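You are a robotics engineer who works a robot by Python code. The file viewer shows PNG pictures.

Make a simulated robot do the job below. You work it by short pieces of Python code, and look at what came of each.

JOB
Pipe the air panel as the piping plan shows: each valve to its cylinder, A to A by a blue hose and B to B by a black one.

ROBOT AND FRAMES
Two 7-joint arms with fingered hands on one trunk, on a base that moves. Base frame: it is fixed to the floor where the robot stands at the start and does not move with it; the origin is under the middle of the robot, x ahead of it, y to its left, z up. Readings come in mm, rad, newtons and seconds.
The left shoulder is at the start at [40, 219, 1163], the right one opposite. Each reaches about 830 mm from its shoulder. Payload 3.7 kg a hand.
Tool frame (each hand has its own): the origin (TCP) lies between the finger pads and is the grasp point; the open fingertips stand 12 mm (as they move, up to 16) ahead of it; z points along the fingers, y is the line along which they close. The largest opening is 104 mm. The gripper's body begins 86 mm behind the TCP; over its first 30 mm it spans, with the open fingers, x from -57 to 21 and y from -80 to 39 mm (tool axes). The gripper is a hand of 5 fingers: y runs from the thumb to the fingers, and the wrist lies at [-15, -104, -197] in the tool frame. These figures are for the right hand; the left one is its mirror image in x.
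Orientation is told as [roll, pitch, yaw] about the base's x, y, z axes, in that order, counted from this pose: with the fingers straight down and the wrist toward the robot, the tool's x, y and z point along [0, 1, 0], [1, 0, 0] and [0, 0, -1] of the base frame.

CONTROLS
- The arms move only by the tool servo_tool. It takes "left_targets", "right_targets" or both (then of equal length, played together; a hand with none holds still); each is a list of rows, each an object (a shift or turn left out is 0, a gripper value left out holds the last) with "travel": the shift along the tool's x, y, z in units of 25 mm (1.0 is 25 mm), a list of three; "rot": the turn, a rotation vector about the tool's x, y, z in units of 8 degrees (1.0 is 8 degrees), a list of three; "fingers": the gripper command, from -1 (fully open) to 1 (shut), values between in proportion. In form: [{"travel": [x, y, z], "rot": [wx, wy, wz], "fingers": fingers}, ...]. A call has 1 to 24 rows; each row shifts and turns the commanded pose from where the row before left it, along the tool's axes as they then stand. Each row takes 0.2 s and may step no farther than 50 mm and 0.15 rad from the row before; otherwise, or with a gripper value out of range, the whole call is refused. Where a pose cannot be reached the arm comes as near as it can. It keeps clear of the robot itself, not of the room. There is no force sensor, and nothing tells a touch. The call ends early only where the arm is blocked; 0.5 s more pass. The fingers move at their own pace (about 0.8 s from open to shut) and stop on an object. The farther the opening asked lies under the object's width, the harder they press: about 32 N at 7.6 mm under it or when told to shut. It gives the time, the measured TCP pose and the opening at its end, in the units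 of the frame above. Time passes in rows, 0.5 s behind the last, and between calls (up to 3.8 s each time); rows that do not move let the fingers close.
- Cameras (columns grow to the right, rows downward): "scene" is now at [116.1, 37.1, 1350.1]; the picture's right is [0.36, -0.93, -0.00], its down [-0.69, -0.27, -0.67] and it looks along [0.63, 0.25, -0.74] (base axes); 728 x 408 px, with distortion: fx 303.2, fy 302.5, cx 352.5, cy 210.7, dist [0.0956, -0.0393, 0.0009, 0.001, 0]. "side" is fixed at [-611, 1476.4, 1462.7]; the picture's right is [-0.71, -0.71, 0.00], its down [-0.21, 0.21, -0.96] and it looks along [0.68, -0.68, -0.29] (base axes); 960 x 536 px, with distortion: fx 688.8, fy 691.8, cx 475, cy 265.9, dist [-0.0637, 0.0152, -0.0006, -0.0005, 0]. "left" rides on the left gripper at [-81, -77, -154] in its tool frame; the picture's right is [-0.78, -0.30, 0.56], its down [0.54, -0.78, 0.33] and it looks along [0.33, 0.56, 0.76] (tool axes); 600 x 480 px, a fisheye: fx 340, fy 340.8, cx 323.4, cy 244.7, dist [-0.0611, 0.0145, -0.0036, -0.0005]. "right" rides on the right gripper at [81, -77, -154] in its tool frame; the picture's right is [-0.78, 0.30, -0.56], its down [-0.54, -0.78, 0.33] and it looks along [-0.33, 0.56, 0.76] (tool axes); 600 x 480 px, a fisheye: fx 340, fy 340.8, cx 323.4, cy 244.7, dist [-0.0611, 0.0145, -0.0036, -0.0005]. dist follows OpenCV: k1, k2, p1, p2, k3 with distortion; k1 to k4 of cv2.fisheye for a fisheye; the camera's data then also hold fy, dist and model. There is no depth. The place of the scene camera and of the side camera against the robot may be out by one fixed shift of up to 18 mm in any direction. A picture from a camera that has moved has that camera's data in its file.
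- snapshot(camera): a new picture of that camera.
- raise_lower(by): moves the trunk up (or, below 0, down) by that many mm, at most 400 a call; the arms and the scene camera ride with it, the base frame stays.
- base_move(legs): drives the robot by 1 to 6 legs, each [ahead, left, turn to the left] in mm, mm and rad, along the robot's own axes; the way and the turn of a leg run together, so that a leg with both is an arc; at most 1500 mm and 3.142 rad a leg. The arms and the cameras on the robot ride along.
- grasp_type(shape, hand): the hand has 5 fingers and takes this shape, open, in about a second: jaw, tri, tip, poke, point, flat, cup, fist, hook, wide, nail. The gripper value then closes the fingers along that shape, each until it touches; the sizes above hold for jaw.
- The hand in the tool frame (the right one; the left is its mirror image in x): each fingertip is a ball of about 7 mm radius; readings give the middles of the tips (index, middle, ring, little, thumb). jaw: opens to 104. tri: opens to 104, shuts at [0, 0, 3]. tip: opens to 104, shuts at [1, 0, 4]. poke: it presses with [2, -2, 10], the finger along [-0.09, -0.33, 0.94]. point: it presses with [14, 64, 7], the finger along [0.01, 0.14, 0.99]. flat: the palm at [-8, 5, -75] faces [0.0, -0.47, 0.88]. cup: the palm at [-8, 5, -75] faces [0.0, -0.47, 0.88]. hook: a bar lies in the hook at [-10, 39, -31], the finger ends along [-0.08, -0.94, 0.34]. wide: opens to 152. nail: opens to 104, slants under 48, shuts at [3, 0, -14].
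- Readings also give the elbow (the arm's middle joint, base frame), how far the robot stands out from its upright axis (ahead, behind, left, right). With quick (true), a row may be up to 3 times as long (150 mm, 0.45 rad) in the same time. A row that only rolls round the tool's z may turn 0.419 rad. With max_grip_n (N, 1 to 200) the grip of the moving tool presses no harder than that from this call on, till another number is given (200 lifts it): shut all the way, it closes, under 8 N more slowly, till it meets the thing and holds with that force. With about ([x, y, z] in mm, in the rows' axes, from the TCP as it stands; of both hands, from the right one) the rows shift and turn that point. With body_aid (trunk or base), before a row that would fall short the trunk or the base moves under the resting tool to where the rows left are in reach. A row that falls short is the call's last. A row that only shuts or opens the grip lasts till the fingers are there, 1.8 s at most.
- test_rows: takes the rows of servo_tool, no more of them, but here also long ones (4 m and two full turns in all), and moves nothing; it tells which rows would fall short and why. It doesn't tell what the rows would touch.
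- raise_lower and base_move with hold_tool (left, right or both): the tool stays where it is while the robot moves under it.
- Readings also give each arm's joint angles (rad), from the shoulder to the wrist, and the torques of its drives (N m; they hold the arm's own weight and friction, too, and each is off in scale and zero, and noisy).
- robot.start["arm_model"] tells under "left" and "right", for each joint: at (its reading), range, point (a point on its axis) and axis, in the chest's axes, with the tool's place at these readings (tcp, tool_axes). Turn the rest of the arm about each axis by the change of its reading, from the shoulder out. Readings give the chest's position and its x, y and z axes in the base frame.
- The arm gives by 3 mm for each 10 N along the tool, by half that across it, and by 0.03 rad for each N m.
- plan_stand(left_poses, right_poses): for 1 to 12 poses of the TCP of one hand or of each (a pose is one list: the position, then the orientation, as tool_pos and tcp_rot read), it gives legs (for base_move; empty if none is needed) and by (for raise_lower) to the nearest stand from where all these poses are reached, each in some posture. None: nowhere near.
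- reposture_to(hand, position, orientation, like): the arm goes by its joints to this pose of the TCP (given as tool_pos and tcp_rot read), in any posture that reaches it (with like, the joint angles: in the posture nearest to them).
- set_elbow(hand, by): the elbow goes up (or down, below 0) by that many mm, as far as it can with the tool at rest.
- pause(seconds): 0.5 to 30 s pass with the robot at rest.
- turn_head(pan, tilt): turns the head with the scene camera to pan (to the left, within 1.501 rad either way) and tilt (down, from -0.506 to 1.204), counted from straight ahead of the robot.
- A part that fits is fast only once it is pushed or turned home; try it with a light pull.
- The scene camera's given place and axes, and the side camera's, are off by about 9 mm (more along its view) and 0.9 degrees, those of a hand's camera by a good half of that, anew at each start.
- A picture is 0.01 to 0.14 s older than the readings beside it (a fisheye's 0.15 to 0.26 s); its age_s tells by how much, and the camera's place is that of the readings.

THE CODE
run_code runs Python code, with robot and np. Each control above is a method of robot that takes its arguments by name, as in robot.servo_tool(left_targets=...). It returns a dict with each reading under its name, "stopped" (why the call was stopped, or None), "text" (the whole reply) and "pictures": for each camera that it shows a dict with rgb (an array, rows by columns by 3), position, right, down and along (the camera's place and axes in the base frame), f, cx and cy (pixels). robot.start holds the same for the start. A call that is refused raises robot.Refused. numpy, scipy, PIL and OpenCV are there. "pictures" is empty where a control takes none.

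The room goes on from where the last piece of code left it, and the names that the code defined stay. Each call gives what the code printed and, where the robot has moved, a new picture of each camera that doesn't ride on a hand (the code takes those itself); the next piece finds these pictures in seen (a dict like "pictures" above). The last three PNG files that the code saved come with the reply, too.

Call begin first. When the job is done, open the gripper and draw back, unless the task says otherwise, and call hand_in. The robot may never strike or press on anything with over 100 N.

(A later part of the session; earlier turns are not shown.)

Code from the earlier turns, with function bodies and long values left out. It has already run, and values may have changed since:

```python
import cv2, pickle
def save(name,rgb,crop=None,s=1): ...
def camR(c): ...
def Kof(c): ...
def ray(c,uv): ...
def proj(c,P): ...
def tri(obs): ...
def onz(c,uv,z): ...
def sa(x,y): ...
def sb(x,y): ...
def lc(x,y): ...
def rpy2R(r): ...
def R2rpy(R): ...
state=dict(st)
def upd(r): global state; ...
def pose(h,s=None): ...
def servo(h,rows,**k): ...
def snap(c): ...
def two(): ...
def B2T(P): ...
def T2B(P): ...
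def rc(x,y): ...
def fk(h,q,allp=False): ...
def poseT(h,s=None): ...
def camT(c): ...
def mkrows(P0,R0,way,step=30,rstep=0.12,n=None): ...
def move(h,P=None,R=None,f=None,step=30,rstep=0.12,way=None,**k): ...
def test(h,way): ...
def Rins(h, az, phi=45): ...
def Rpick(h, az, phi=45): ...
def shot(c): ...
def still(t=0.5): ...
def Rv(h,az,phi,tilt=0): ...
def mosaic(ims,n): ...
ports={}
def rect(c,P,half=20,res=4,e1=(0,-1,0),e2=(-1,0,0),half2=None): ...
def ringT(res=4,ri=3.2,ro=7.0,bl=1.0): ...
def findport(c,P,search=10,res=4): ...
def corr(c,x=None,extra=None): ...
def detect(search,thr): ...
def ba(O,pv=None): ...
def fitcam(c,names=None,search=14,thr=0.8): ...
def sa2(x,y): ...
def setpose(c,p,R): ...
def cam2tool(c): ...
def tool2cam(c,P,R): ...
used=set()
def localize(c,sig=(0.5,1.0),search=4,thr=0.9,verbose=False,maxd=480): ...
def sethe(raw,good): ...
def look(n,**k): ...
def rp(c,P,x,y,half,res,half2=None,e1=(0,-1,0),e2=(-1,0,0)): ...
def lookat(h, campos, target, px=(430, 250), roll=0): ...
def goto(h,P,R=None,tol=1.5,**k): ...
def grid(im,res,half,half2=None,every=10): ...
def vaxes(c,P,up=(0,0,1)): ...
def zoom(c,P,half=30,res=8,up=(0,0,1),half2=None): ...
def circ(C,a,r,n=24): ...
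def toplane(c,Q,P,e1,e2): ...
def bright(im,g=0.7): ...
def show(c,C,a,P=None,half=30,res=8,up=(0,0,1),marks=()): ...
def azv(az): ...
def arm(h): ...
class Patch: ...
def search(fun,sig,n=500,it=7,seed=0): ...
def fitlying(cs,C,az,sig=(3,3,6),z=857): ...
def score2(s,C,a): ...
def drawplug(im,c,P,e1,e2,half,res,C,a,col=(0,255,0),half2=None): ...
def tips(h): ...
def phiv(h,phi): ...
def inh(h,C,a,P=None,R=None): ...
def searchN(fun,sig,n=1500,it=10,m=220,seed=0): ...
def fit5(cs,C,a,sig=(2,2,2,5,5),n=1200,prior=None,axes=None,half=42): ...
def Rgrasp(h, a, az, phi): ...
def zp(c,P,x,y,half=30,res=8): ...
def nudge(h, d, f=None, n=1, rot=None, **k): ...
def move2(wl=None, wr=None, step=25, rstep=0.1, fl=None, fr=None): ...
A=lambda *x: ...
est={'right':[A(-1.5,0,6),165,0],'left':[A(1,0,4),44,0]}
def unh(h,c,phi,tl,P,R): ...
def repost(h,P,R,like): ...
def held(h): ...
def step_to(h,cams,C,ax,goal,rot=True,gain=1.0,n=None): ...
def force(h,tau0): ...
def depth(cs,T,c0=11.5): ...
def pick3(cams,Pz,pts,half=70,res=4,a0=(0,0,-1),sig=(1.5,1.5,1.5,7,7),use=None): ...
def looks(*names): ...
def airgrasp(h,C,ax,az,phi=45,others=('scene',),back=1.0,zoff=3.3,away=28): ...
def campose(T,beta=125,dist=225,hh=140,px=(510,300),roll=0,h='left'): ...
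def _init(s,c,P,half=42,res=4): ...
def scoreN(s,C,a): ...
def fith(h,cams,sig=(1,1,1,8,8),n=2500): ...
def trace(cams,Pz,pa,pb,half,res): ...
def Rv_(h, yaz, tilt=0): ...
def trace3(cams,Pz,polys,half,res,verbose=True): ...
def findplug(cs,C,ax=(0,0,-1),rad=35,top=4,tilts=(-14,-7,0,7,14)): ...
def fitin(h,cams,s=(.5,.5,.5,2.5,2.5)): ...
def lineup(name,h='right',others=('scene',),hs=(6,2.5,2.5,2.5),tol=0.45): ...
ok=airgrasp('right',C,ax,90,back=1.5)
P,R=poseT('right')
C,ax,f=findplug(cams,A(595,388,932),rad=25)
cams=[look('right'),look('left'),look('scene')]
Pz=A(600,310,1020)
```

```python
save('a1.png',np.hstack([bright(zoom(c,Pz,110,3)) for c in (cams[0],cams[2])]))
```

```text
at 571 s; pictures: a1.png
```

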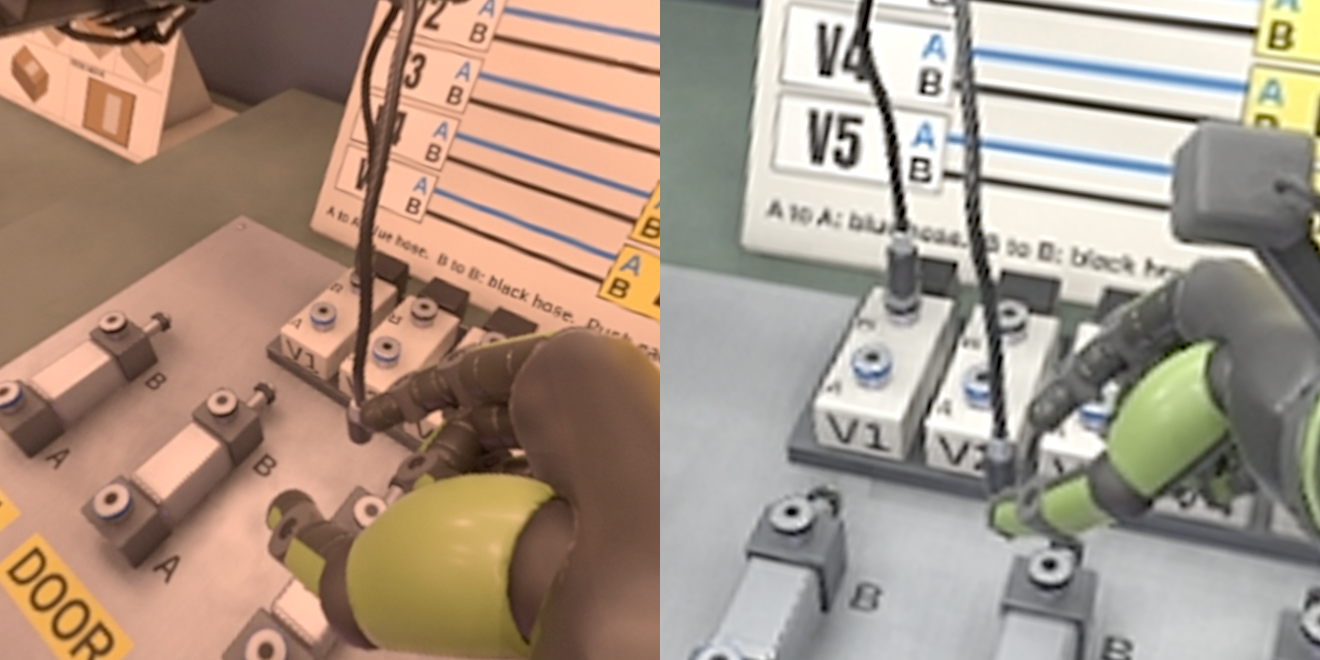

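```python
C,ax=pick3([cams[0],cams[2]],Pz,[(360,428),(1000,478)],110,3)
move('right',A(570,250,995),step=10)
P,R=poseT('left'); move('left',P+A(-15,5,30),Rv_('left',-85,-76),step=5,f=0.93); move('left',P+A(-25,60,28),step=5); still(3); arm('left')
cams=looks('right','scene'); Pz=A(604,380,960)
save('a.png',np.hstack([bright(zoom(c,Pz,80,3)) for c in cams]))
```

```text
plug [634.54 316.61 917.15] [-0.17 -0.28 -0.94] [69, 60] [0.3, 0.1]
left q [ 1.18  0.39 -0.33  0.53  2.44 -1.6  -1.44] elbow [ 406.08  560.36 1069.9 ] tcp [ 701.42  404.19 1134.6 ] w 3.5
at 582 s; pictures: scene, side, a.png
```

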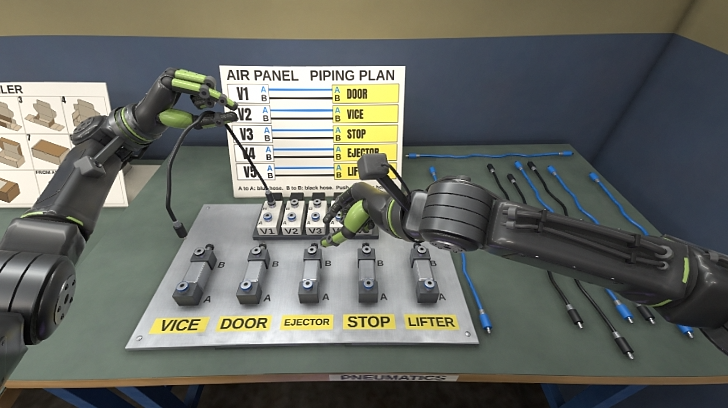

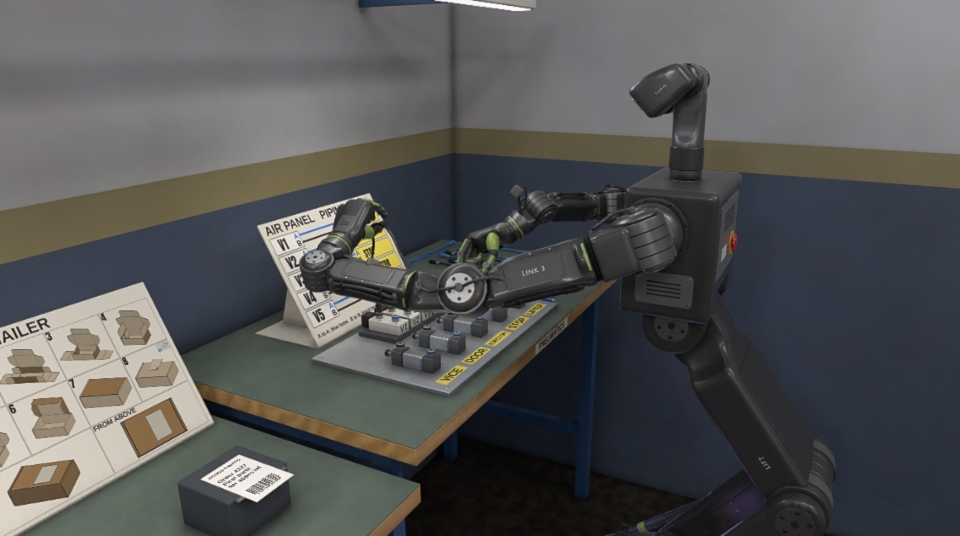

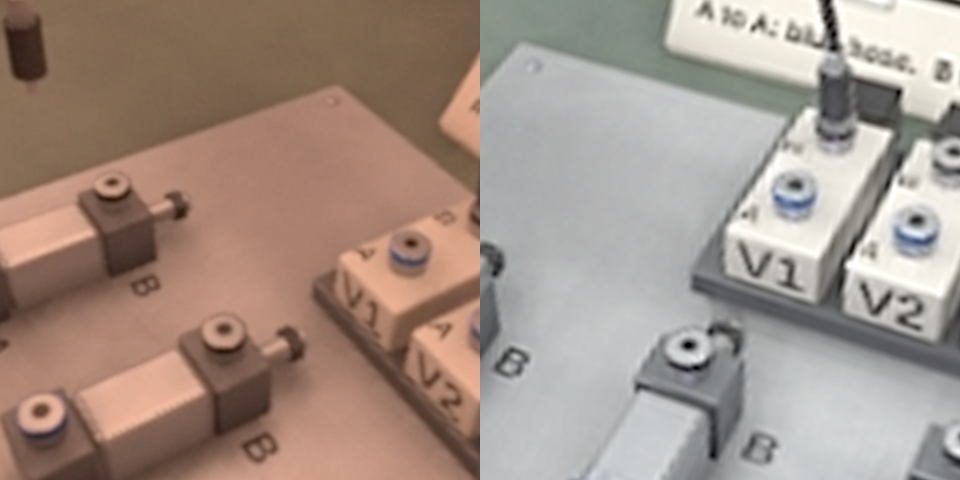

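```python
move('left',A(722,356,1114),Rv_('left',-85,-72),step=4); still(5); arm('left')
cams=looks('right','scene'); C,ax,f=findplug(cams,A(598,395,950),rad=35); print(C,ax,f)
save('a.png',np.hstack([show(c,C,ax,half=60,res=3.5) for c in cams]))
```

```text
left q [ 1.31  0.27 -0.38  0.26  2.34 -1.64 -1.57] elbow [ 428.35  526.15 1099.1 ] tcp [ 722.56  355.68 1114.8 ] w 3.4
[610.   423.36 961.63] [ 0.1  -0.04 -0.99] [96, 23]
at 595 s; pictures: scene, side, a.png
```

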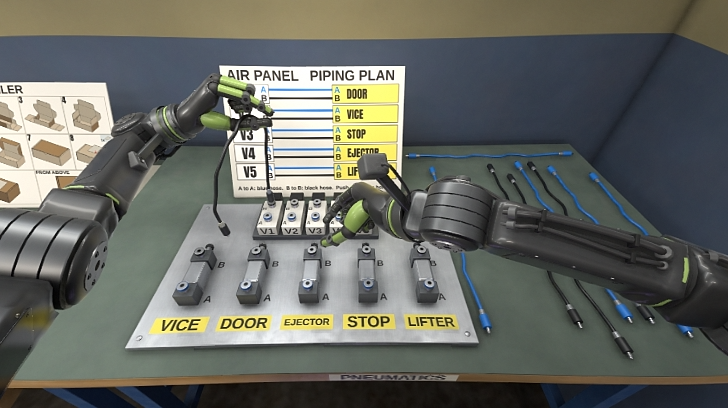

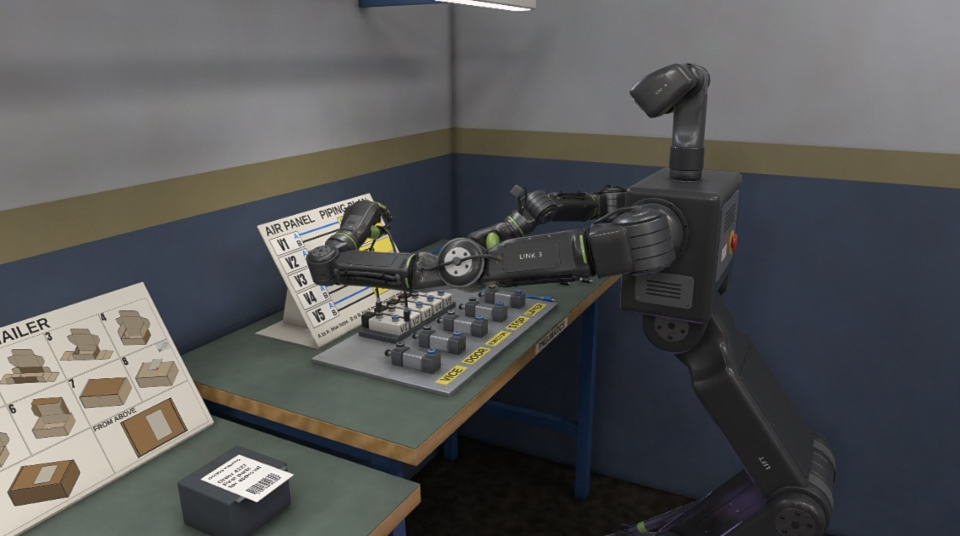

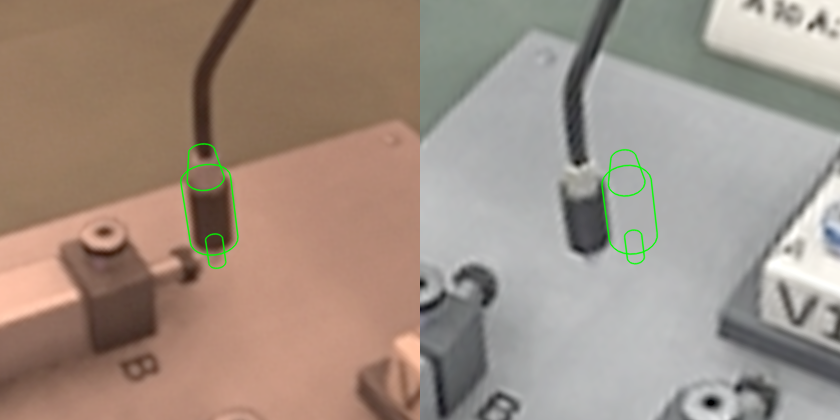

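```python
def stillplug(names,C,ax,sig=(1.2,1.2,.8,3,3),maxn=8,tol=.45):
    last=None
    for i in range(maxn):
        still(0.55+0.17*(i%3) if i<2 else 1.3+.17*(i%3)); cams=[look(n) for n in names]; C,ax,f=fit5(cams,C,ax,sig,800)
        if last is not None and np.linalg.norm((C-last)[:2])<tol: return cams,(C+last)/2,ax,f
        last=C
    print('not still'); return cams,C,ax,f
def hvec(h,R,phi): return R@A(np.cos(np.radians(phi))*(1 if h=='right' else -1),0,np.sin(np.radians(phi)))
def airgrasp(h,C,ax,az,phi=45,others=('scene',),back=1.5,zoff=3.6,away=32,F=(4,)):
    ims=[]; names=(h,)+others
    Rg=Rgrasp(h,ax,az,phi); hv=hvec(h,Rg,phi); G=C-back*ax-Rg@A(0,0,zoff)
    goto(h,G-away*hv,Rg,f=0.42,tol=5,step=15)
    cams,C,ax,f=stillplug(names,C,ax); P,R=cam2tool(cams[0]); print('near',C,inh(h,C,ax,P,R),f); ims.append(np.vstack([show(c,C,ax,half=32,res=5) for c in cams]))
    G=C-back*ax-R@A(0,0,zoff); nudge(h,G-P,n=4)
    for i in range(4):
        cams=looks(*names); P,R=cam2tool(cams[0]); s=A(.5,.5,.25,1,1)
        C1,ax1,f=fit5(cams[:1],C,ax,s*1.5,500,prior=lambda X:1.5*((X/s)**2).sum(1)); C=(C+C1)/2; G=C-back*ax-R@A(0,0,zoff); e=G-P; print('in',C1,inh(h,C,ax,P,R),f)
        if abs(e@hv)<0.5 and np.linalg.norm(e)<1.4: break
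        nudge(h,e*.85)
    ims.append(np.vstack([show(c,C,ax,half=32,res=5) for c in cams]))
    for Fo in F:
        servo(h,[{'fingers':1}],max_grip_n=Fo); cams=looks(*names); print('F',Fo,tips(h)[0].ravel(),state[h+'_grip_width'])
        Ft=tips(h)[0]; ok=held(h)>18 and abs(Ft[0,0]-Ft[1,0])<4
        if len(ims)<4: ims.append(np.vstack([show(c,C,ax,half=32,res=5) for c in cams]))
        else: ims[-1]=np.vstack([show(c,C,ax,half=32,res=5) for c in cams])
        if not ok: break
    P,R=cam2tool(cams[0]); est[h]=list(inh(h,C,ax,P,R)); save('g.png',np.hstack(ims)); return ok
C,ax,f=findplug(cams,A(615,440,952),rad=18); print(C,ax,f)
ok=airgrasp('right',C,ax,90,F=(4,8,12,16,16,16)); print(ok,est['right'])
```

```text
[620.8  444.5  943.37] [ 0.03 -0.1  -0.99] [116, 124]
near [620.85 443.13 941.09] (array([20.16, -0.16, 27.05]), 45.8, -2.1) [104, 128]
in [621.16 443.18 941.09] (array([-1.71,  1.03,  3.98]), 45.8, -2.1) [94]
in [621.04 443.18 941.08] (array([-1.59, -1.77,  5.73]), 45.8, -2.1) [95]
in [621.12 443.24 941.08] (array([ 0.05, -0.38,  5.16]), 45.8, -2.1) [95]
in [621.12 443.52 941.08] (array([-1.12,  0.42,  4.63]), 45.8, -2.1) [97]
F 4 [  0.6  10.4   5.1   0.3 -14.    2.7] 5.5
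F 8 [  0.9   8.3   3.4   0.4 -13.    3.2] 7.9
F 12 [  0.8   9.1   3.9   0.6 -13.2   1.8] 7.6
F 16 [  1.2   9.5   3.4   0.7 -13.4   3.6] 7.1
F 16 [  1.2   9.5   3.4   0.8 -13.2   3. ] 6.8
F 16 [  1.2   9.5   3.4   0.8 -13.2   3. ] 6.9
True [array([-1.07,  0.47,  4.61]), 45.8, -2.1]
at 615 s; pictures: scene, side, g.png
```

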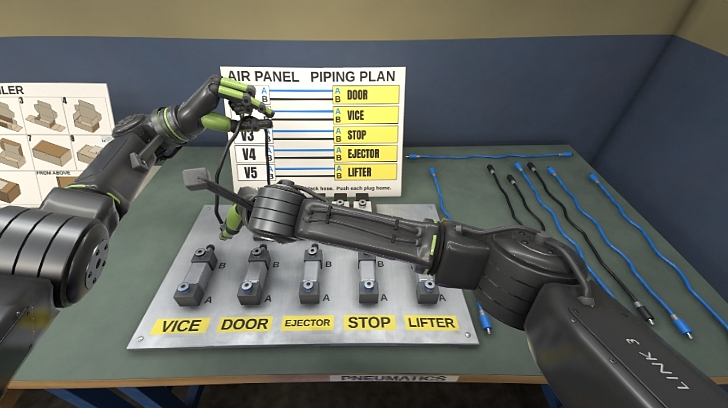

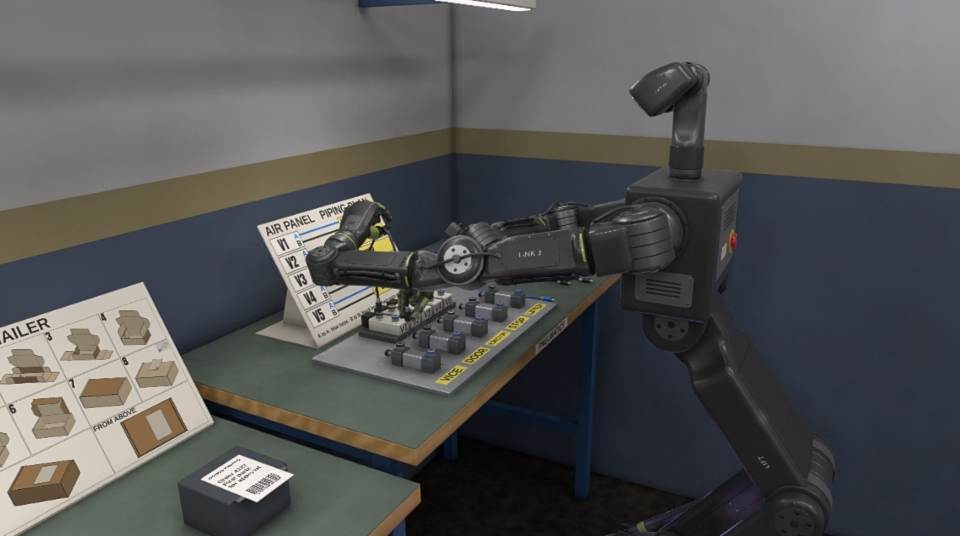

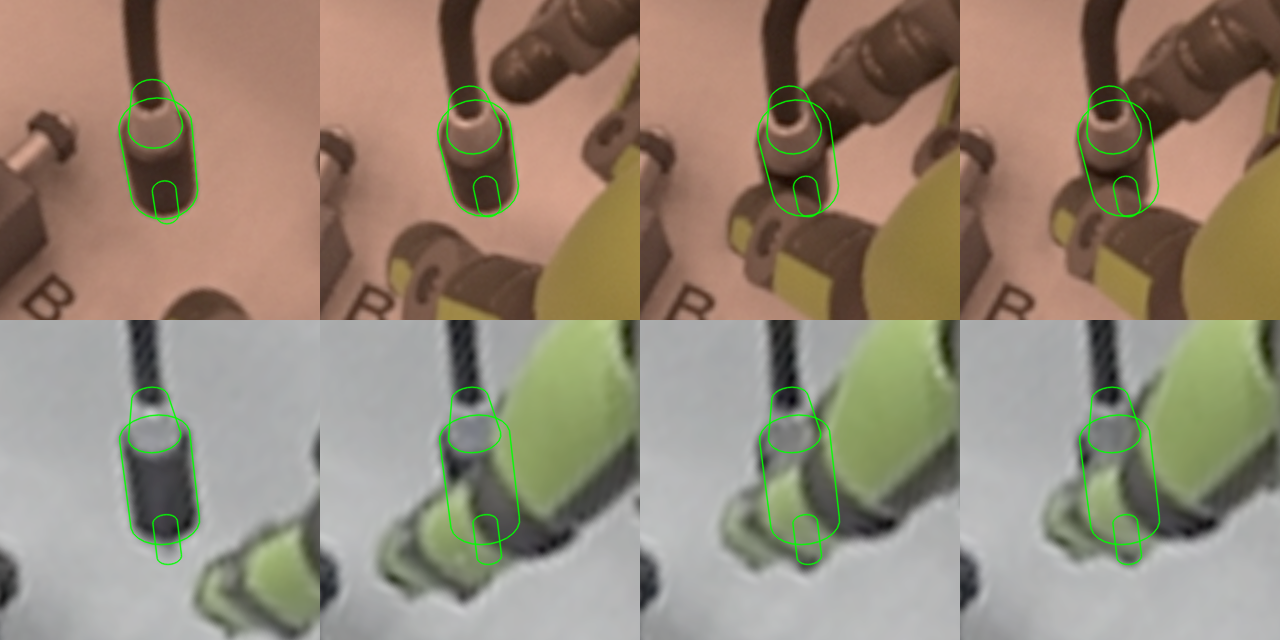

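```python
T=ports['DOORB']; P,R=poseT('right'); PL,RL=poseT('left')
C,ax=unh('right',*est['right'],P,R); d=T+A(0,0,12)-(C+20*ax)
move2([(PL+A(-6,0,-22),RL)],[(P+d,R)],step=12); still(.6)
e=lineup('DOORB'); print(tips('right')[0].ravel())
```

```text
start [array([-0.82, -0.19,  4.56]), 48.2, -3.8] [59, 54]
620.5 [ 0.04  0.05 -1.  ] [array([-0.58, -0.38,  4.68]), 45.2, -1.6] [61, 54] tip-port [1.14 2.36 5.98] 6
622.8 [-0.02  0.   -1.  ] [array([-0.15, -0.48,  4.91]), 45.1, -2.7] [69, 48] tip-port [-0.93  0.23  2.71] 7
625.0 [-0.02  0.   -1.  ] [array([ 0.34, -0.29,  4.89]), 45.0, -2.6] [65, 48] tip-port [0.38 0.55 2.81] 7
627.4 [-0.02  0.   -1.  ] [array([ 0.29, -0.35,  4.93]), 44.9, -2.7] [66, 44] tip-port [ 0.32 -0.47  2.39] 7
[  1.2   9.5   3.4   2.2 -12.7   2.9]
at 628 s; pictures: scene, side, l.png
```

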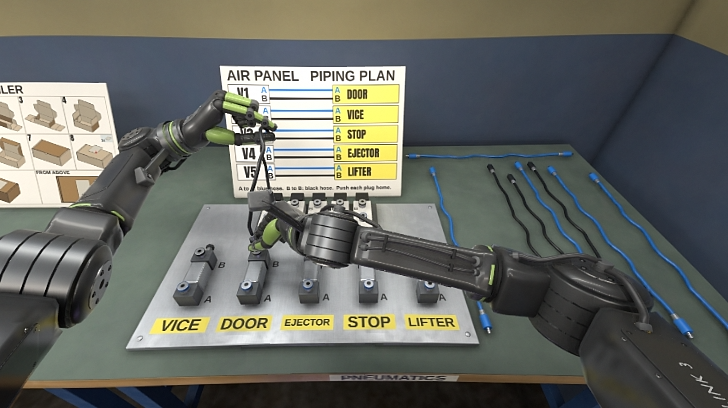

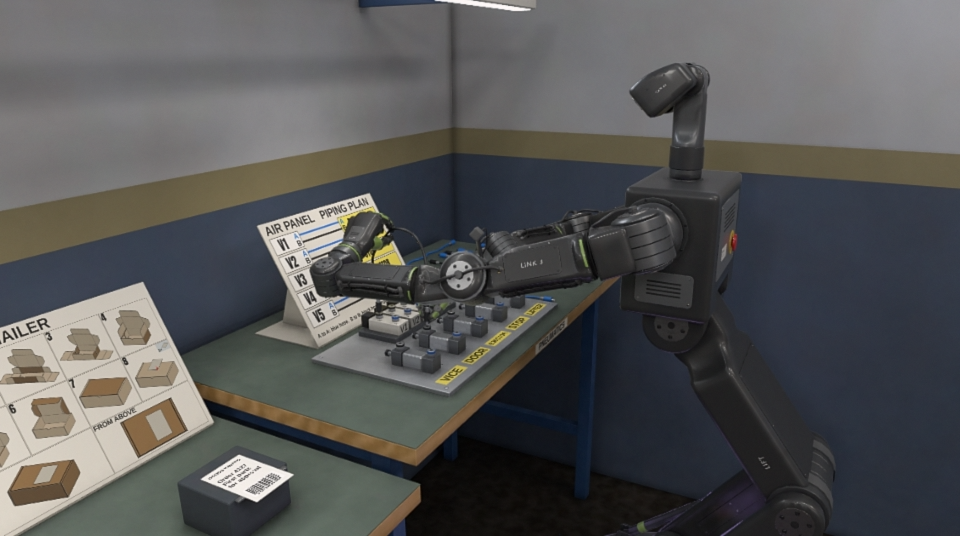

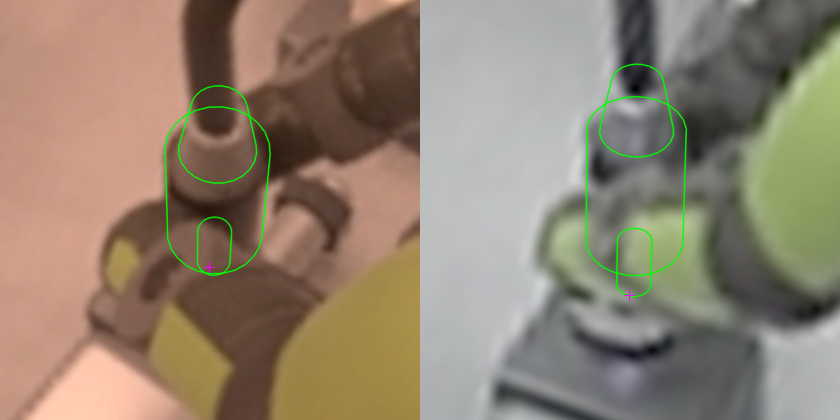

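```python
def push(name,h='right',others=('scene',),first=5.5):
    T=ports[name]; names=(h,)+others; tau0=np.array(state[h+'_joint torques']); ims=[]
    cams=[look(n) for n in names]; P0,R0=cam2tool(cams[0]); C0,ax0=unh(h,*est[h],P0,R0); z0=(C0+20*ax0-T)[2]
    def rep(tag):
        cams=looks(*names); P,R=cam2tool(cams[0]); F=force(h,tau0); print(tag,'tip by hand',C0+20*ax0-T+P-P0,'F',F,tips(h)[0].ravel())
        ims.append(np.vstack([show(c,T+A(0,0,11.3),A(0,0,-1),P=T+A(0,0,14),half=26,res=6) for c in cams])); save('p.png',np.hstack(ims)); return z0+(P-P0)[2],F,cams
    nudge(h,A(0,0,-z0-3),n=2); z,F,cams=rep('enter')
    return rep
rep=push('DOORB')
nudge('right',A(0,0,-8),n=2); z,F,cams=rep('push')
```

```text
enter tip by hand [-0.44 -0.81 -2.52] F [-2.67 -1.43 -2.04] [  1.2   9.5   3.4   2.2 -12.7   2.9]
push tip by hand [-0.47 -0.68 -6.11] F [-1.16  0.41 -8.04] [  1.2   9.5   3.4   3.1 -12.9   2.8]
at 635 s; pictures: scene, side, p.png
```

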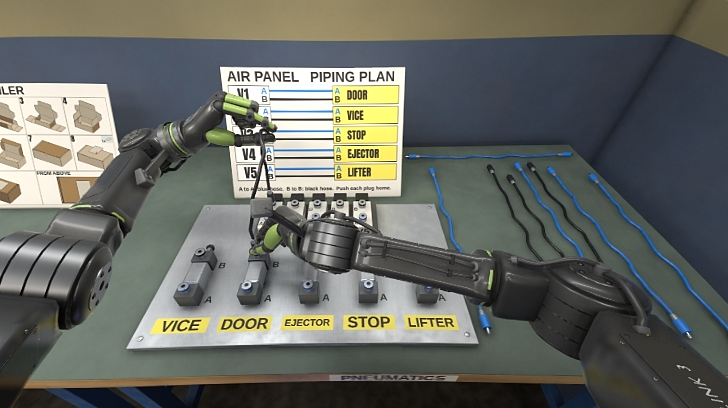

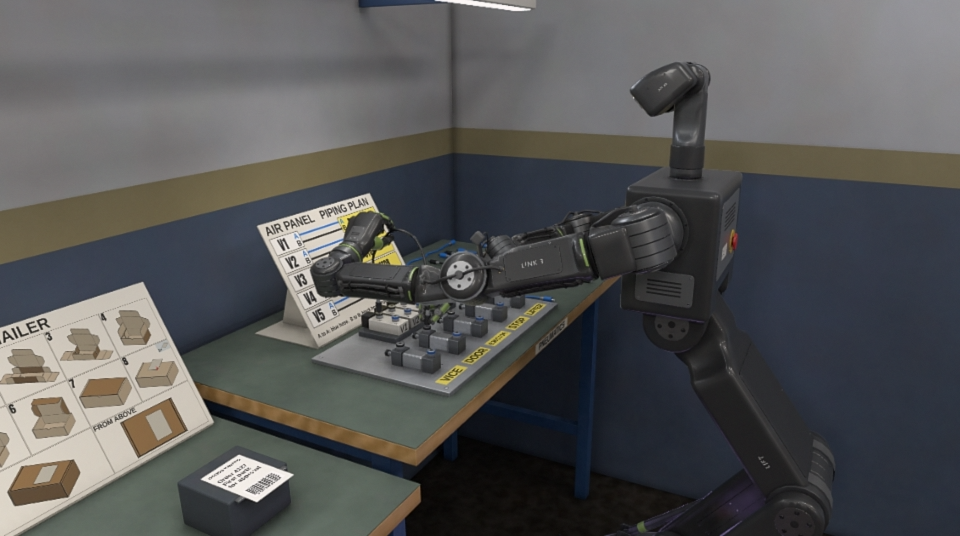

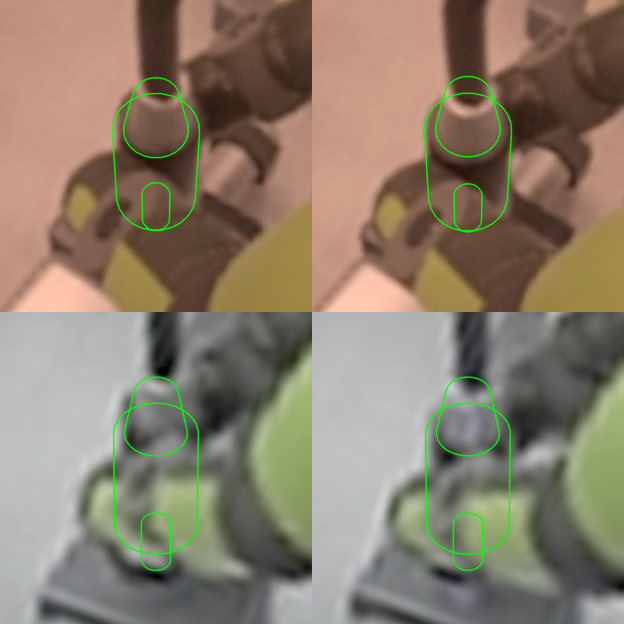

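```python
nudge('right',A(0,0,-10),n=2); z,F,cams=rep('push2')
nudge('right',A(0,0,-3),n=1); z,F,cams=rep('push3')
nudge('right',A(0,0,20),n=3); z,F,cams=rep('pull')
nudge('right',A(0,0,-4)); servo('right',[{'fingers':0.45}])
P,R=poseT('right'); move('right',P+A(0,-50,25),step=12)
cams=looks('right','scene'); C,ax,f=depth(cams,T); print('after',C-T,ax,f)
save('a.png',np.hstack([show(c,C,ax,P=T+A(0,0,12),half=26,res=7) for c in cams]))
```

```text
push2 tip by hand [ -0.28  -0.4  -12.57] F [ -3.65  -0.65 -12.55] [  2.   10.7   4.    3.3 -11.9   1.8]
push3 tip by hand [  0.09   0.11 -13.09] F [ -2.22  -0.55 -16.21] [  2.1   8.4   4.    3.3 -11.9   1.8]
pull tip by hand [-1.12  0.38 -8.55] F [-3.34 -4.56  6.68] [  0.9   9.3   4.2  -1.7 -11.4   3.6]
after [-0.82 -0.65  8.98] [-0.02 -0.06 -1.  ] [97, 94]
at 643 s; pictures: scene, side, p.png, a.png
```

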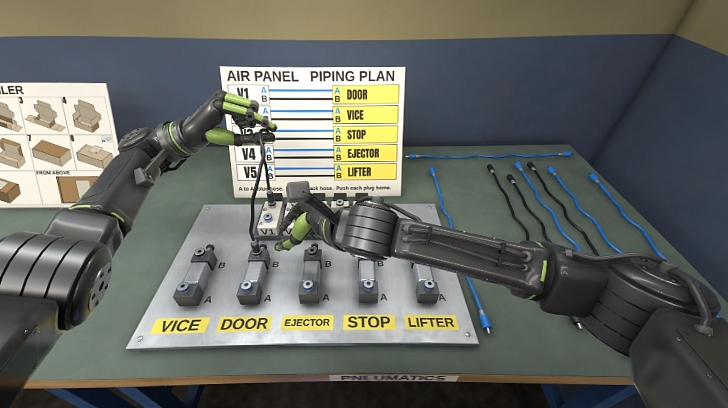

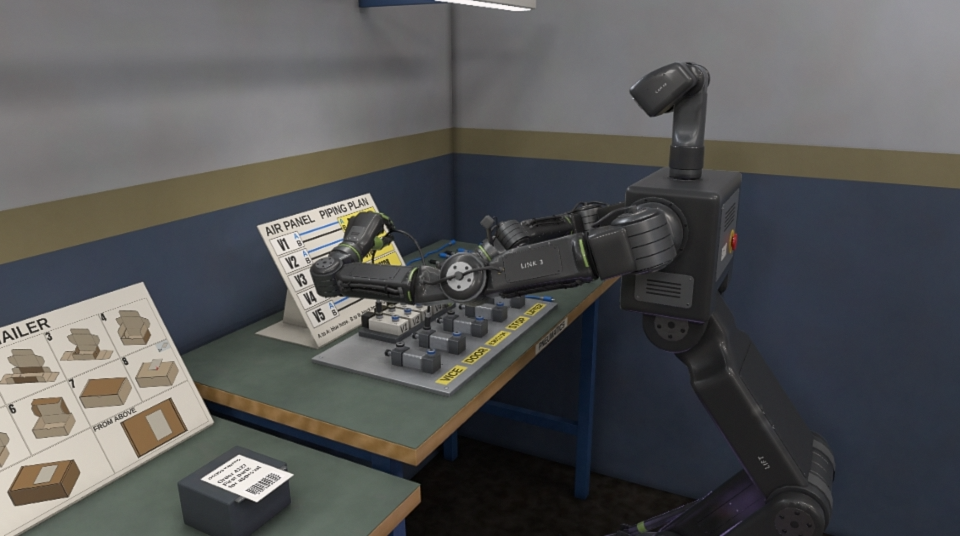

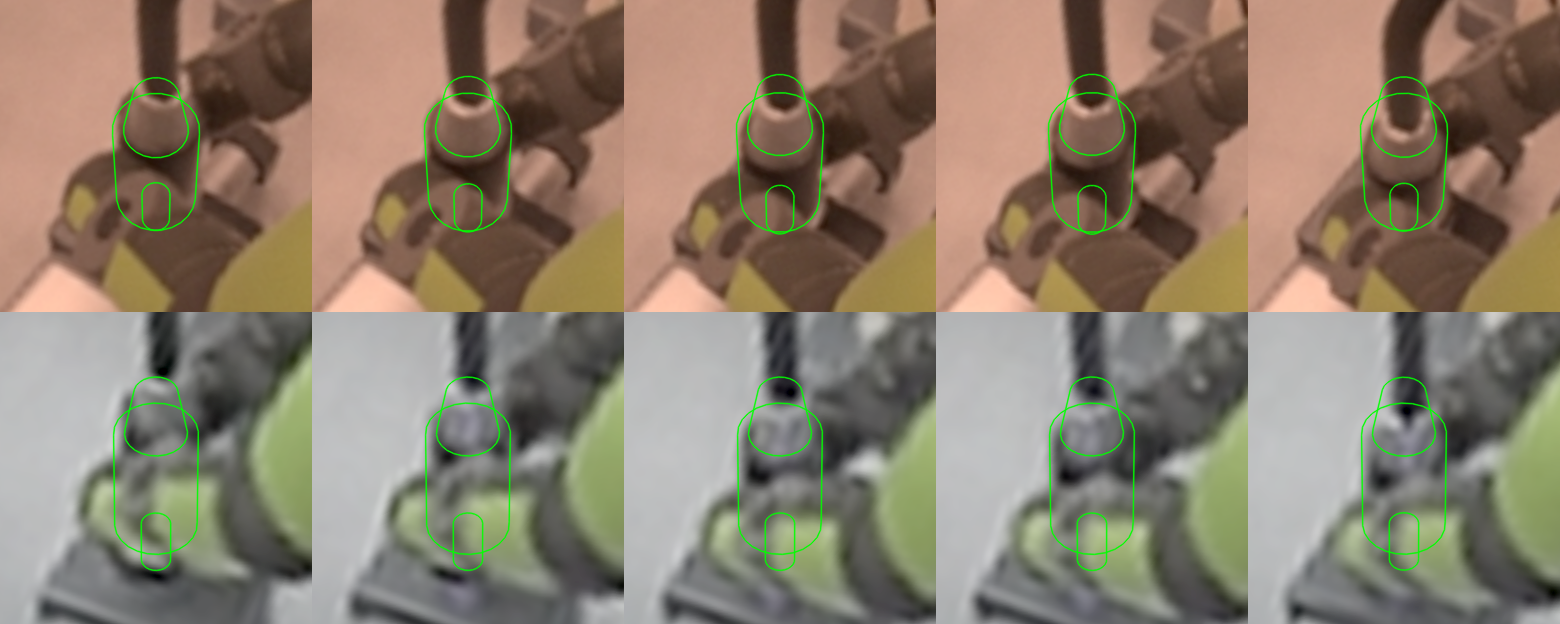

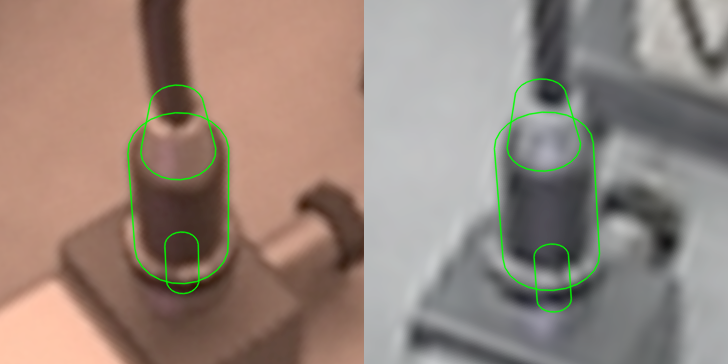

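```python
used.add('DOORB')
P,R=poseT('left'); move('left',P+A(0,5,-6),f=0.3,step=6); move('left',P+A(-8,110,-10),step=12)
move('right',A(600,200,1010),Rins('right',90,45))
Pc,Rc=campose(A(670,390,903),beta=110,dist=260,hh=110,px=(480,330)); print(Pc,test('left',[(A(660,540,1040),Rins('left',-70,60)),(Pc,Rc)])[:200])
move('left',way=[(A(660,540,1040),Rins('left',-70,60)),(Pc,Rc)],f=0.9); arm('left')
cams=looks('right','left','scene')
ims=[]
for n in('V1B','DOORB'):
    C,ax,f=depth(cams,ports[n]); print(n,C-ports[n],ax,f); ims+=[show(c,ports[n]+A(0,0,11),A(0,0,-1),P=ports[n]+A(0,0,12),half=26,res=7) for c in cams[:2]]
save('a.png',np.hstack(ims)); save('b.png',cams[1]['rgb'],None,1.2)
```

```text
miss left [-7.46 92.27 -4.6 ] 0.0
[712.14 521.86 962.61] every row is in reach
left fingertips at the last pose, as now bent (base frame): [[545.0, 704.0, 979.0], [509.0, 751.0, 975.0], [513.0, 767.0, 967.0], [517.0, 779.0, 963.0], [510.0, 706.0, 942.0]]
left q [ 0.94  0.6  -0.44  0.49  2.42 -1.37 -1.19] elbow [ 354.61  617.08 1021.2 ] tcp [710.67 523.7  962.4 ] w 6.1
V1B [ 0.22 -0.08 14.98] [-0.1  -0.   -0.99] [85, 112, 95]
DOORB [-1.13 -0.82 12.43] [ 0.06  0.03 -1.  ] [99, 99, 91]
at 653 s; pictures: scene, side, a.png, b.png
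```

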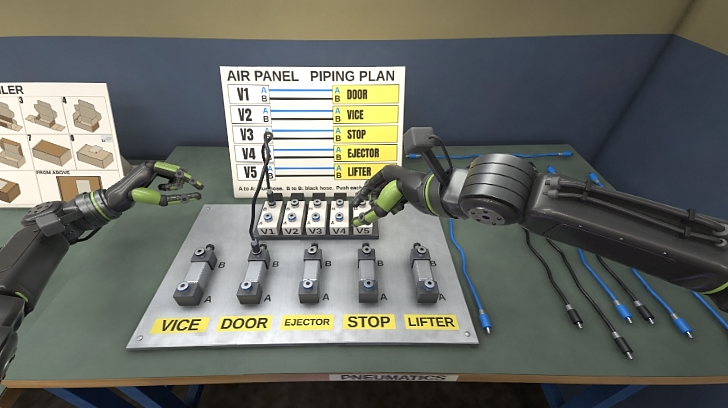

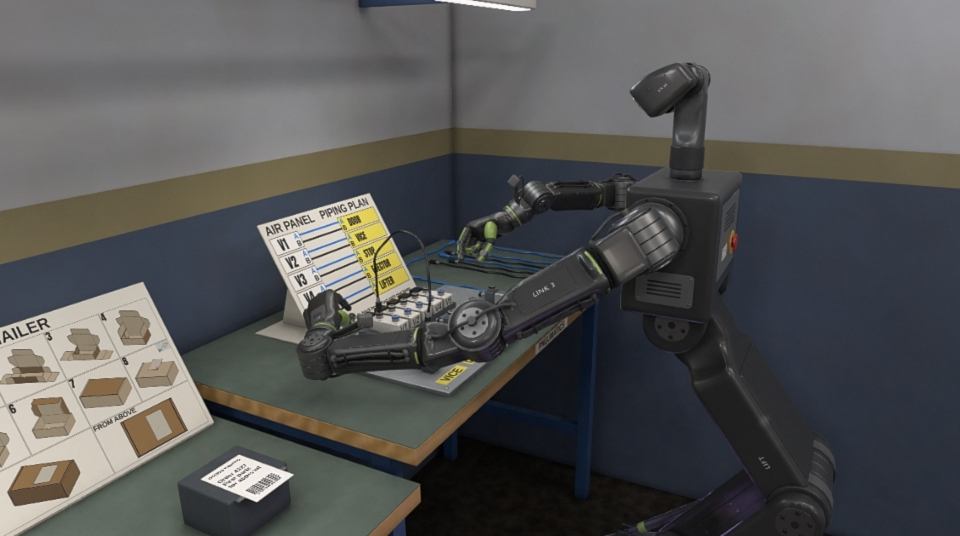

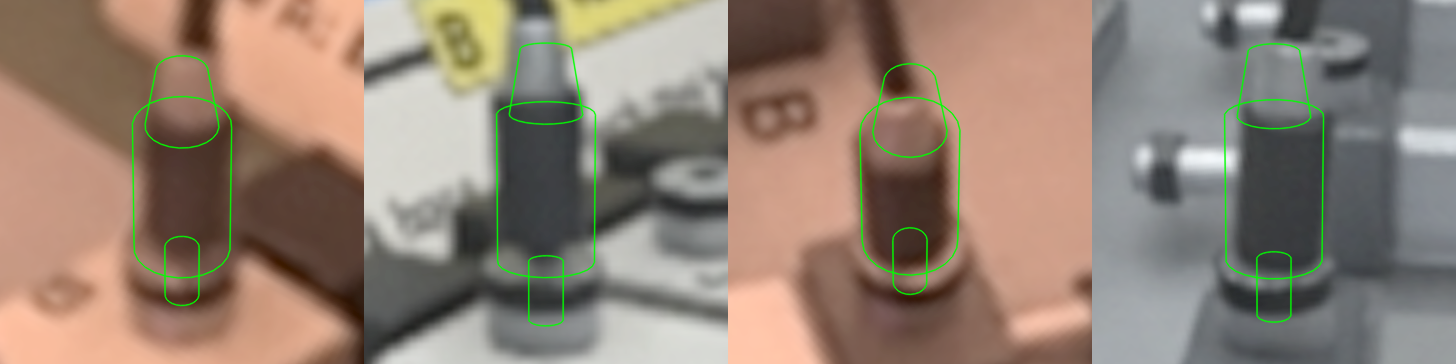

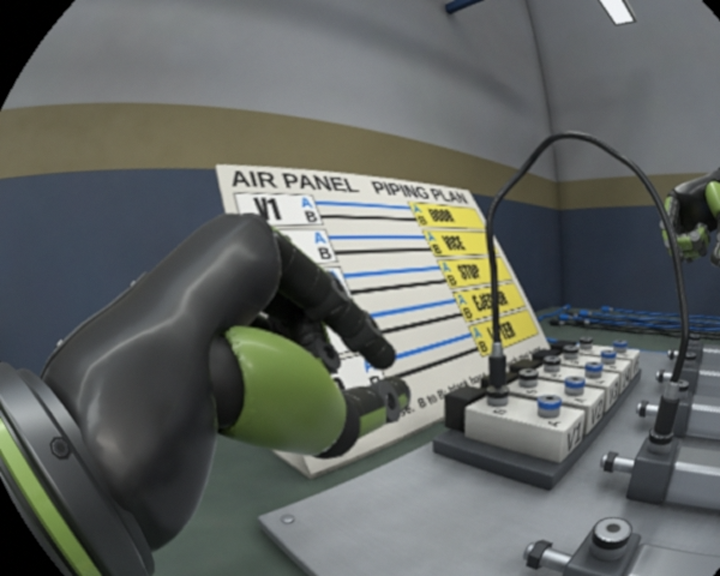

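```python
def scoreN_edge(s,C,a):
    RB=6.55
    w=C-s.c['position']; w=w/np.linalg.norm(w,axis=1)[:,None]; n=np.cross(a,w); sn=np.linalg.norm(n,axis=1)[:,None]; n=n/sn; m=np.cross(n,a)
    cs=(a*w).sum(1)[:,None]; be=(cs>0)*1.0; fr=1-be; ct=np.abs(cs)/sn; one=np.ones_like(sn)
    S=[];N_=[];M=[];TA=[];TN=[];TM_=[];W=[]
    def add(s_,n_,m_,ta,tn,tm,ww):
        k=len(s_)
        for L_,v in((S,s_),(N_,n_),(M,m_),(TA,ta),(TN,tn),(TM_,tm)): L_.append(np.broadcast_to(v,(k,)))
        W.append(np.broadcast_to(ww,(len(C),k)))
    def arc(s0,rr,sg,k,ww):
        t=np.linspace(-1.15,1.15,k); add(np.full(k,s0),rr*np.sin(t),sg*rr*np.cos(t),0,np.cos(t),-sg*np.sin(t),ww)
    for sg in(1,-1):
        add(np.linspace(-10,10,14),RB*sg,0,1,0,0,np.maximum(.3,sn))
        t=np.linspace(-20,-11.5,7); add(t,sg*(5.2+(t+11)*(1.6/9.5)),0,1,.17*sg,0,sn*(be+fr*np.clip((-t-11-5.2*ct),0,1)))
        t=np.linspace(11.5,19,7); add(t,2.5*sg,0,1,0,0,1.3*sn*(fr+be*np.clip(t-11-6.1*ct,0,1)))
    arc(11,RB,-1,9,be); arc(-11,5.2,-1,7,be); arc(-20.5,3.3,-1,5,one); arc(-11,RB,1,7,.3*be)
    arc(19.5,2.2,-1,3,be*np.clip((10-RB*ct)/3,0,1)); arc(-11,RB,-1,9,fr); arc(11,RB,1,9,fr); arc(19.5,2.2,1,3,fr)
    S,N_,M,TA,TN,TM_=[np.concatenate(v)[None,:,None] for v in(S,N_,M,TA,TN,TM_)]; W=np.hstack(W)
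    Q=C[:,None]+S*a[:,None]+N_*n[:,None]+M*m[:,None]; Tn=TA*a[:,None]+TN*n[:,None]+TM_*m[:,None]
    q=s.px(Q.reshape(-1,3)).reshape(len(C),-1,2).astype(np.float32); d=np.stack([Tn@s.e1,Tn@s.e2],-1); d/=np.linalg.norm(d,axis=2)[...,None]+1e-9
    gx=cv2.remap(s.gx,q[...,0],q[...,1],cv2.INTER_LINEAR); gy=cv2.remap(s.gy,q[...,0],q[...,1],cv2.INTER_LINEAR)
    gn=np.linalg.norm(gx*d[...,1:2]-gy*d[...,0:1],axis=2); gt=np.linalg.norm(gx*d[...,0:1]+gy*d[...,1:2],axis=2)
    return (W*np.log1p(np.maximum(gn-gt,0)/8)).sum(1)
_edge=scoreN_edge
def drawplug(im,c,P,e1,e2,half,res,C,a,col=(0,255,0),half2=None):
    half2=half2 or half
    for s0,s1,r0,r1 in [(11,20,2.5,2.5),(-11,11,6.55,6.55),(-20.5,-11,3.5,5.2)]:
        q=(toplane(c,np.vstack([circ(C+a*s0,a,r0),circ(C+a*s1,a,r1)]),P,e1,e2)+[half,half2])*res-.5
        hull=cv2.convexHull((q*16).astype(np.int32)); cv2.polylines(im,[hull],True,col,1,cv2.LINE_AA,4)
    return im
def height(cs,name):
    # height of the plug's middle over the port, the plug taken as upright in the hole (11 = flush)
    T=ports[name]; hs=np.arange(7,21,.1); out=[]
    for c in cs:
        p=Patch(c,T+A(0,0,12)); s_=np.max([scoreN(p,T+A(dx,dy,0)+hs[:,None]*A(0,0,1),np.tile(A(0,0,-1),(len(hs),1))) for dx in(-.3,0,.3) for dy in(-.3,0,.3)],0); out.append((round(hs[s_.argmax()],1),int(s_.max())))
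    return out
print([height(cams,n) for n in('V1B','DOORB')])
def repush(name,az=90,h='right',c0=13,dz=17):
    T=ports[name]; R=Rins(h,az,45); hv=hvec(h,R,45); G=T+A(0,0,c0+2)-R@A(0,0,3.6)
    goto(h,G-45*hv+A(0,0,20),R,f=0.45,tol=5); move(h,G-20*hv,R,step=10)
    for i in range(3):
        P,R=cam2tool(looks(h)[0]); e=G-P
        if i and np.linalg.norm(e)<1: break
        nudge(h,e*(1 if i==0 else .85),n=3 if i==0 else 1)
    tau0=np.array(state[h+'_joint torques'])
    servo(h,[{'fingers':1}],max_grip_n=5); servo(h,[{'fingers':1},{}],max_grip_n=16); print(tips(h)[0].ravel())
    nudge(h,A(0,0,-dz),n=3); P=cam2tool(looks(h)[0])[0]; print('pushed',P-G,force(h,tau0),tips(h)[0].ravel())
    nudge(h,A(0,0,dz-(G-P)[2]-2),n=2); servo(h,[{'fingers':0.45}]); P,R=poseT(h); move(h,P-50*hv+A(0,0,25),step=12)
repush('V1B',c0=14.5)
cams=looks('right','left','scene'); print([height(cams,n) for n in('V1B','DOORB')])
save('a.png',np.hstack([show(c,ports[n]+A(0,0,11),A(0,0,-1),P=ports[n]+A(0,0,12),half=26,res=7) for n in('V1B','DOORB') for c in cams[:2]]))
```

```text
[[(np.float64(13.3), 78), (np.float64(15.6), 96), (np.float64(14.2), 97)], [(np.float64(10.6), 97), (np.float64(11.4), 79), (np.float64(10.4), 99)]]
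[  6.2  10.1   4.1  -0.6 -12.5   2. ]
pushed [-1.59  8.93 -8.4 ] [ -5.48 -12.3   -6.32] [ 3.1  2.7  2.   3.7 -3.5 -0.2]
[[(np.float64(12.7), 68), (np.float64(15.0), 103), (np.float64(13.0), 73)], [(np.float64(7.0), 27), (np.float64(11.2), 74), (np.float64(7.7), 97)]]
at 668 s; pictures: scene, side, a.png
```

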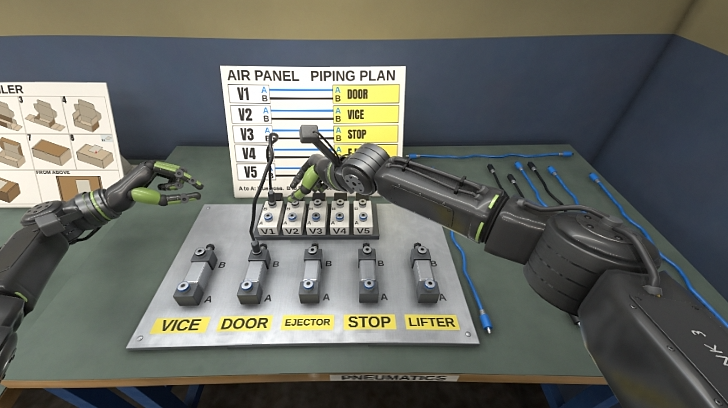

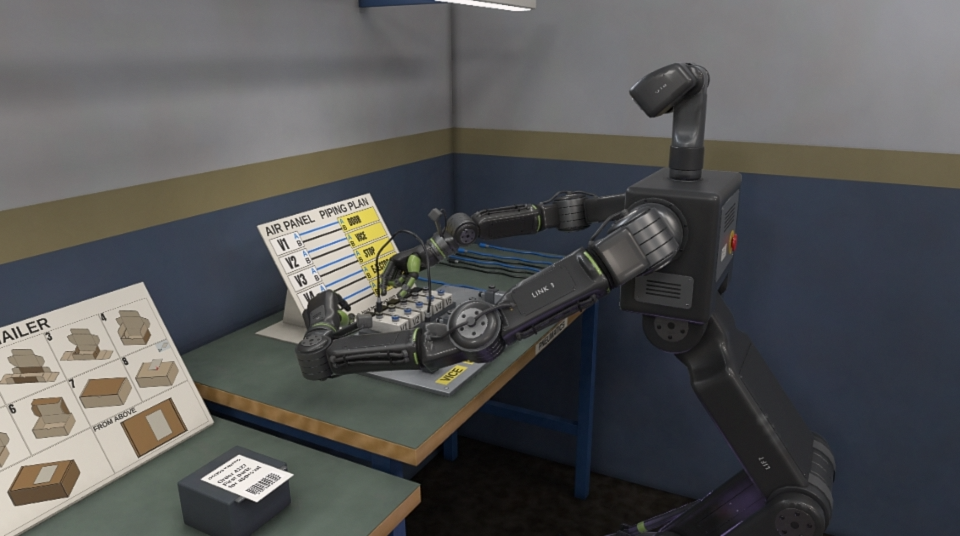

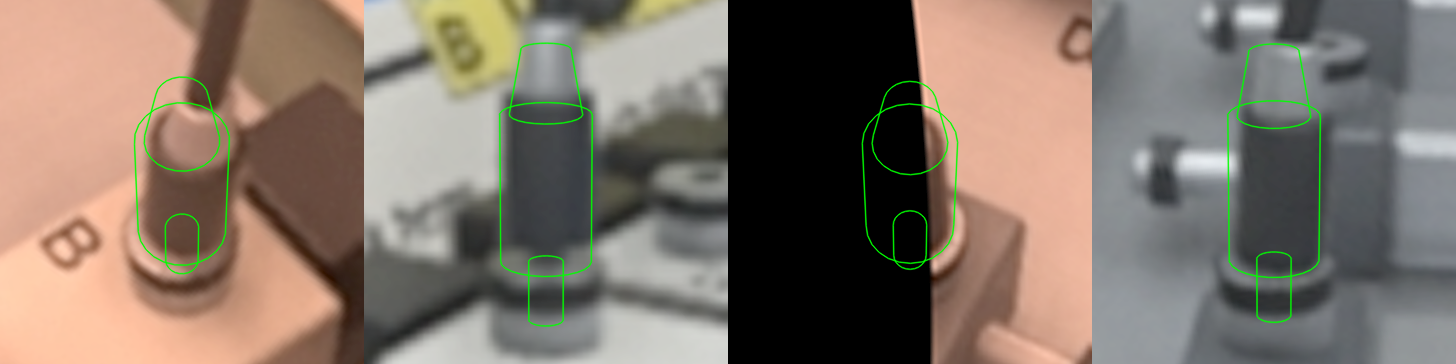

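```python
T=ports['V1B']; C,ax,f=fit5(cams,T+A(0,-1,15),[0,0,-1],(1,1,.6,4,4)); print(C-T,ax,f)
ok=airgrasp('right',C,A(0,0,-1)*.5+ax*.5,90,others=('left','scene'),back=2,F=(4,9,14)); print(ok,est['right'])
```

```text
[ 0.36 -1.36 14.06] [-0.08  0.1  -0.99] [96, 107, 107]
near [735.68 386.16 925.  ] (array([21.18, -0.81, 29.17]), 42.3, -1.1) [95, 102, 105]
in [735.52 386.13 924.96] (array([-1.15, -0.51,  5.77]), 42.4, -1.0) [91]
in [735.52 386.06 924.95] (array([-1.56, -0.38,  4.18]), 42.3, -1.0) [90]
in [735.64 386.1  924.97] (array([-1.54,  0.06,  5.11]), 42.3, -1.0) [90]
F 4 [  1.4  12.3   4.1  -0.4 -12.6   4.2] 4.9
F 9 [  1.   11.2   4.3   0.3 -12.1   3. ] 5.2
F 14 [  2.6  10.7   5.6   0.6 -10.9   2.9] 3.8
True [array([-0.07,  0.89,  5.34]), 42.2, -0.9]
at 679 s; pictures: scene, side, g.png
```

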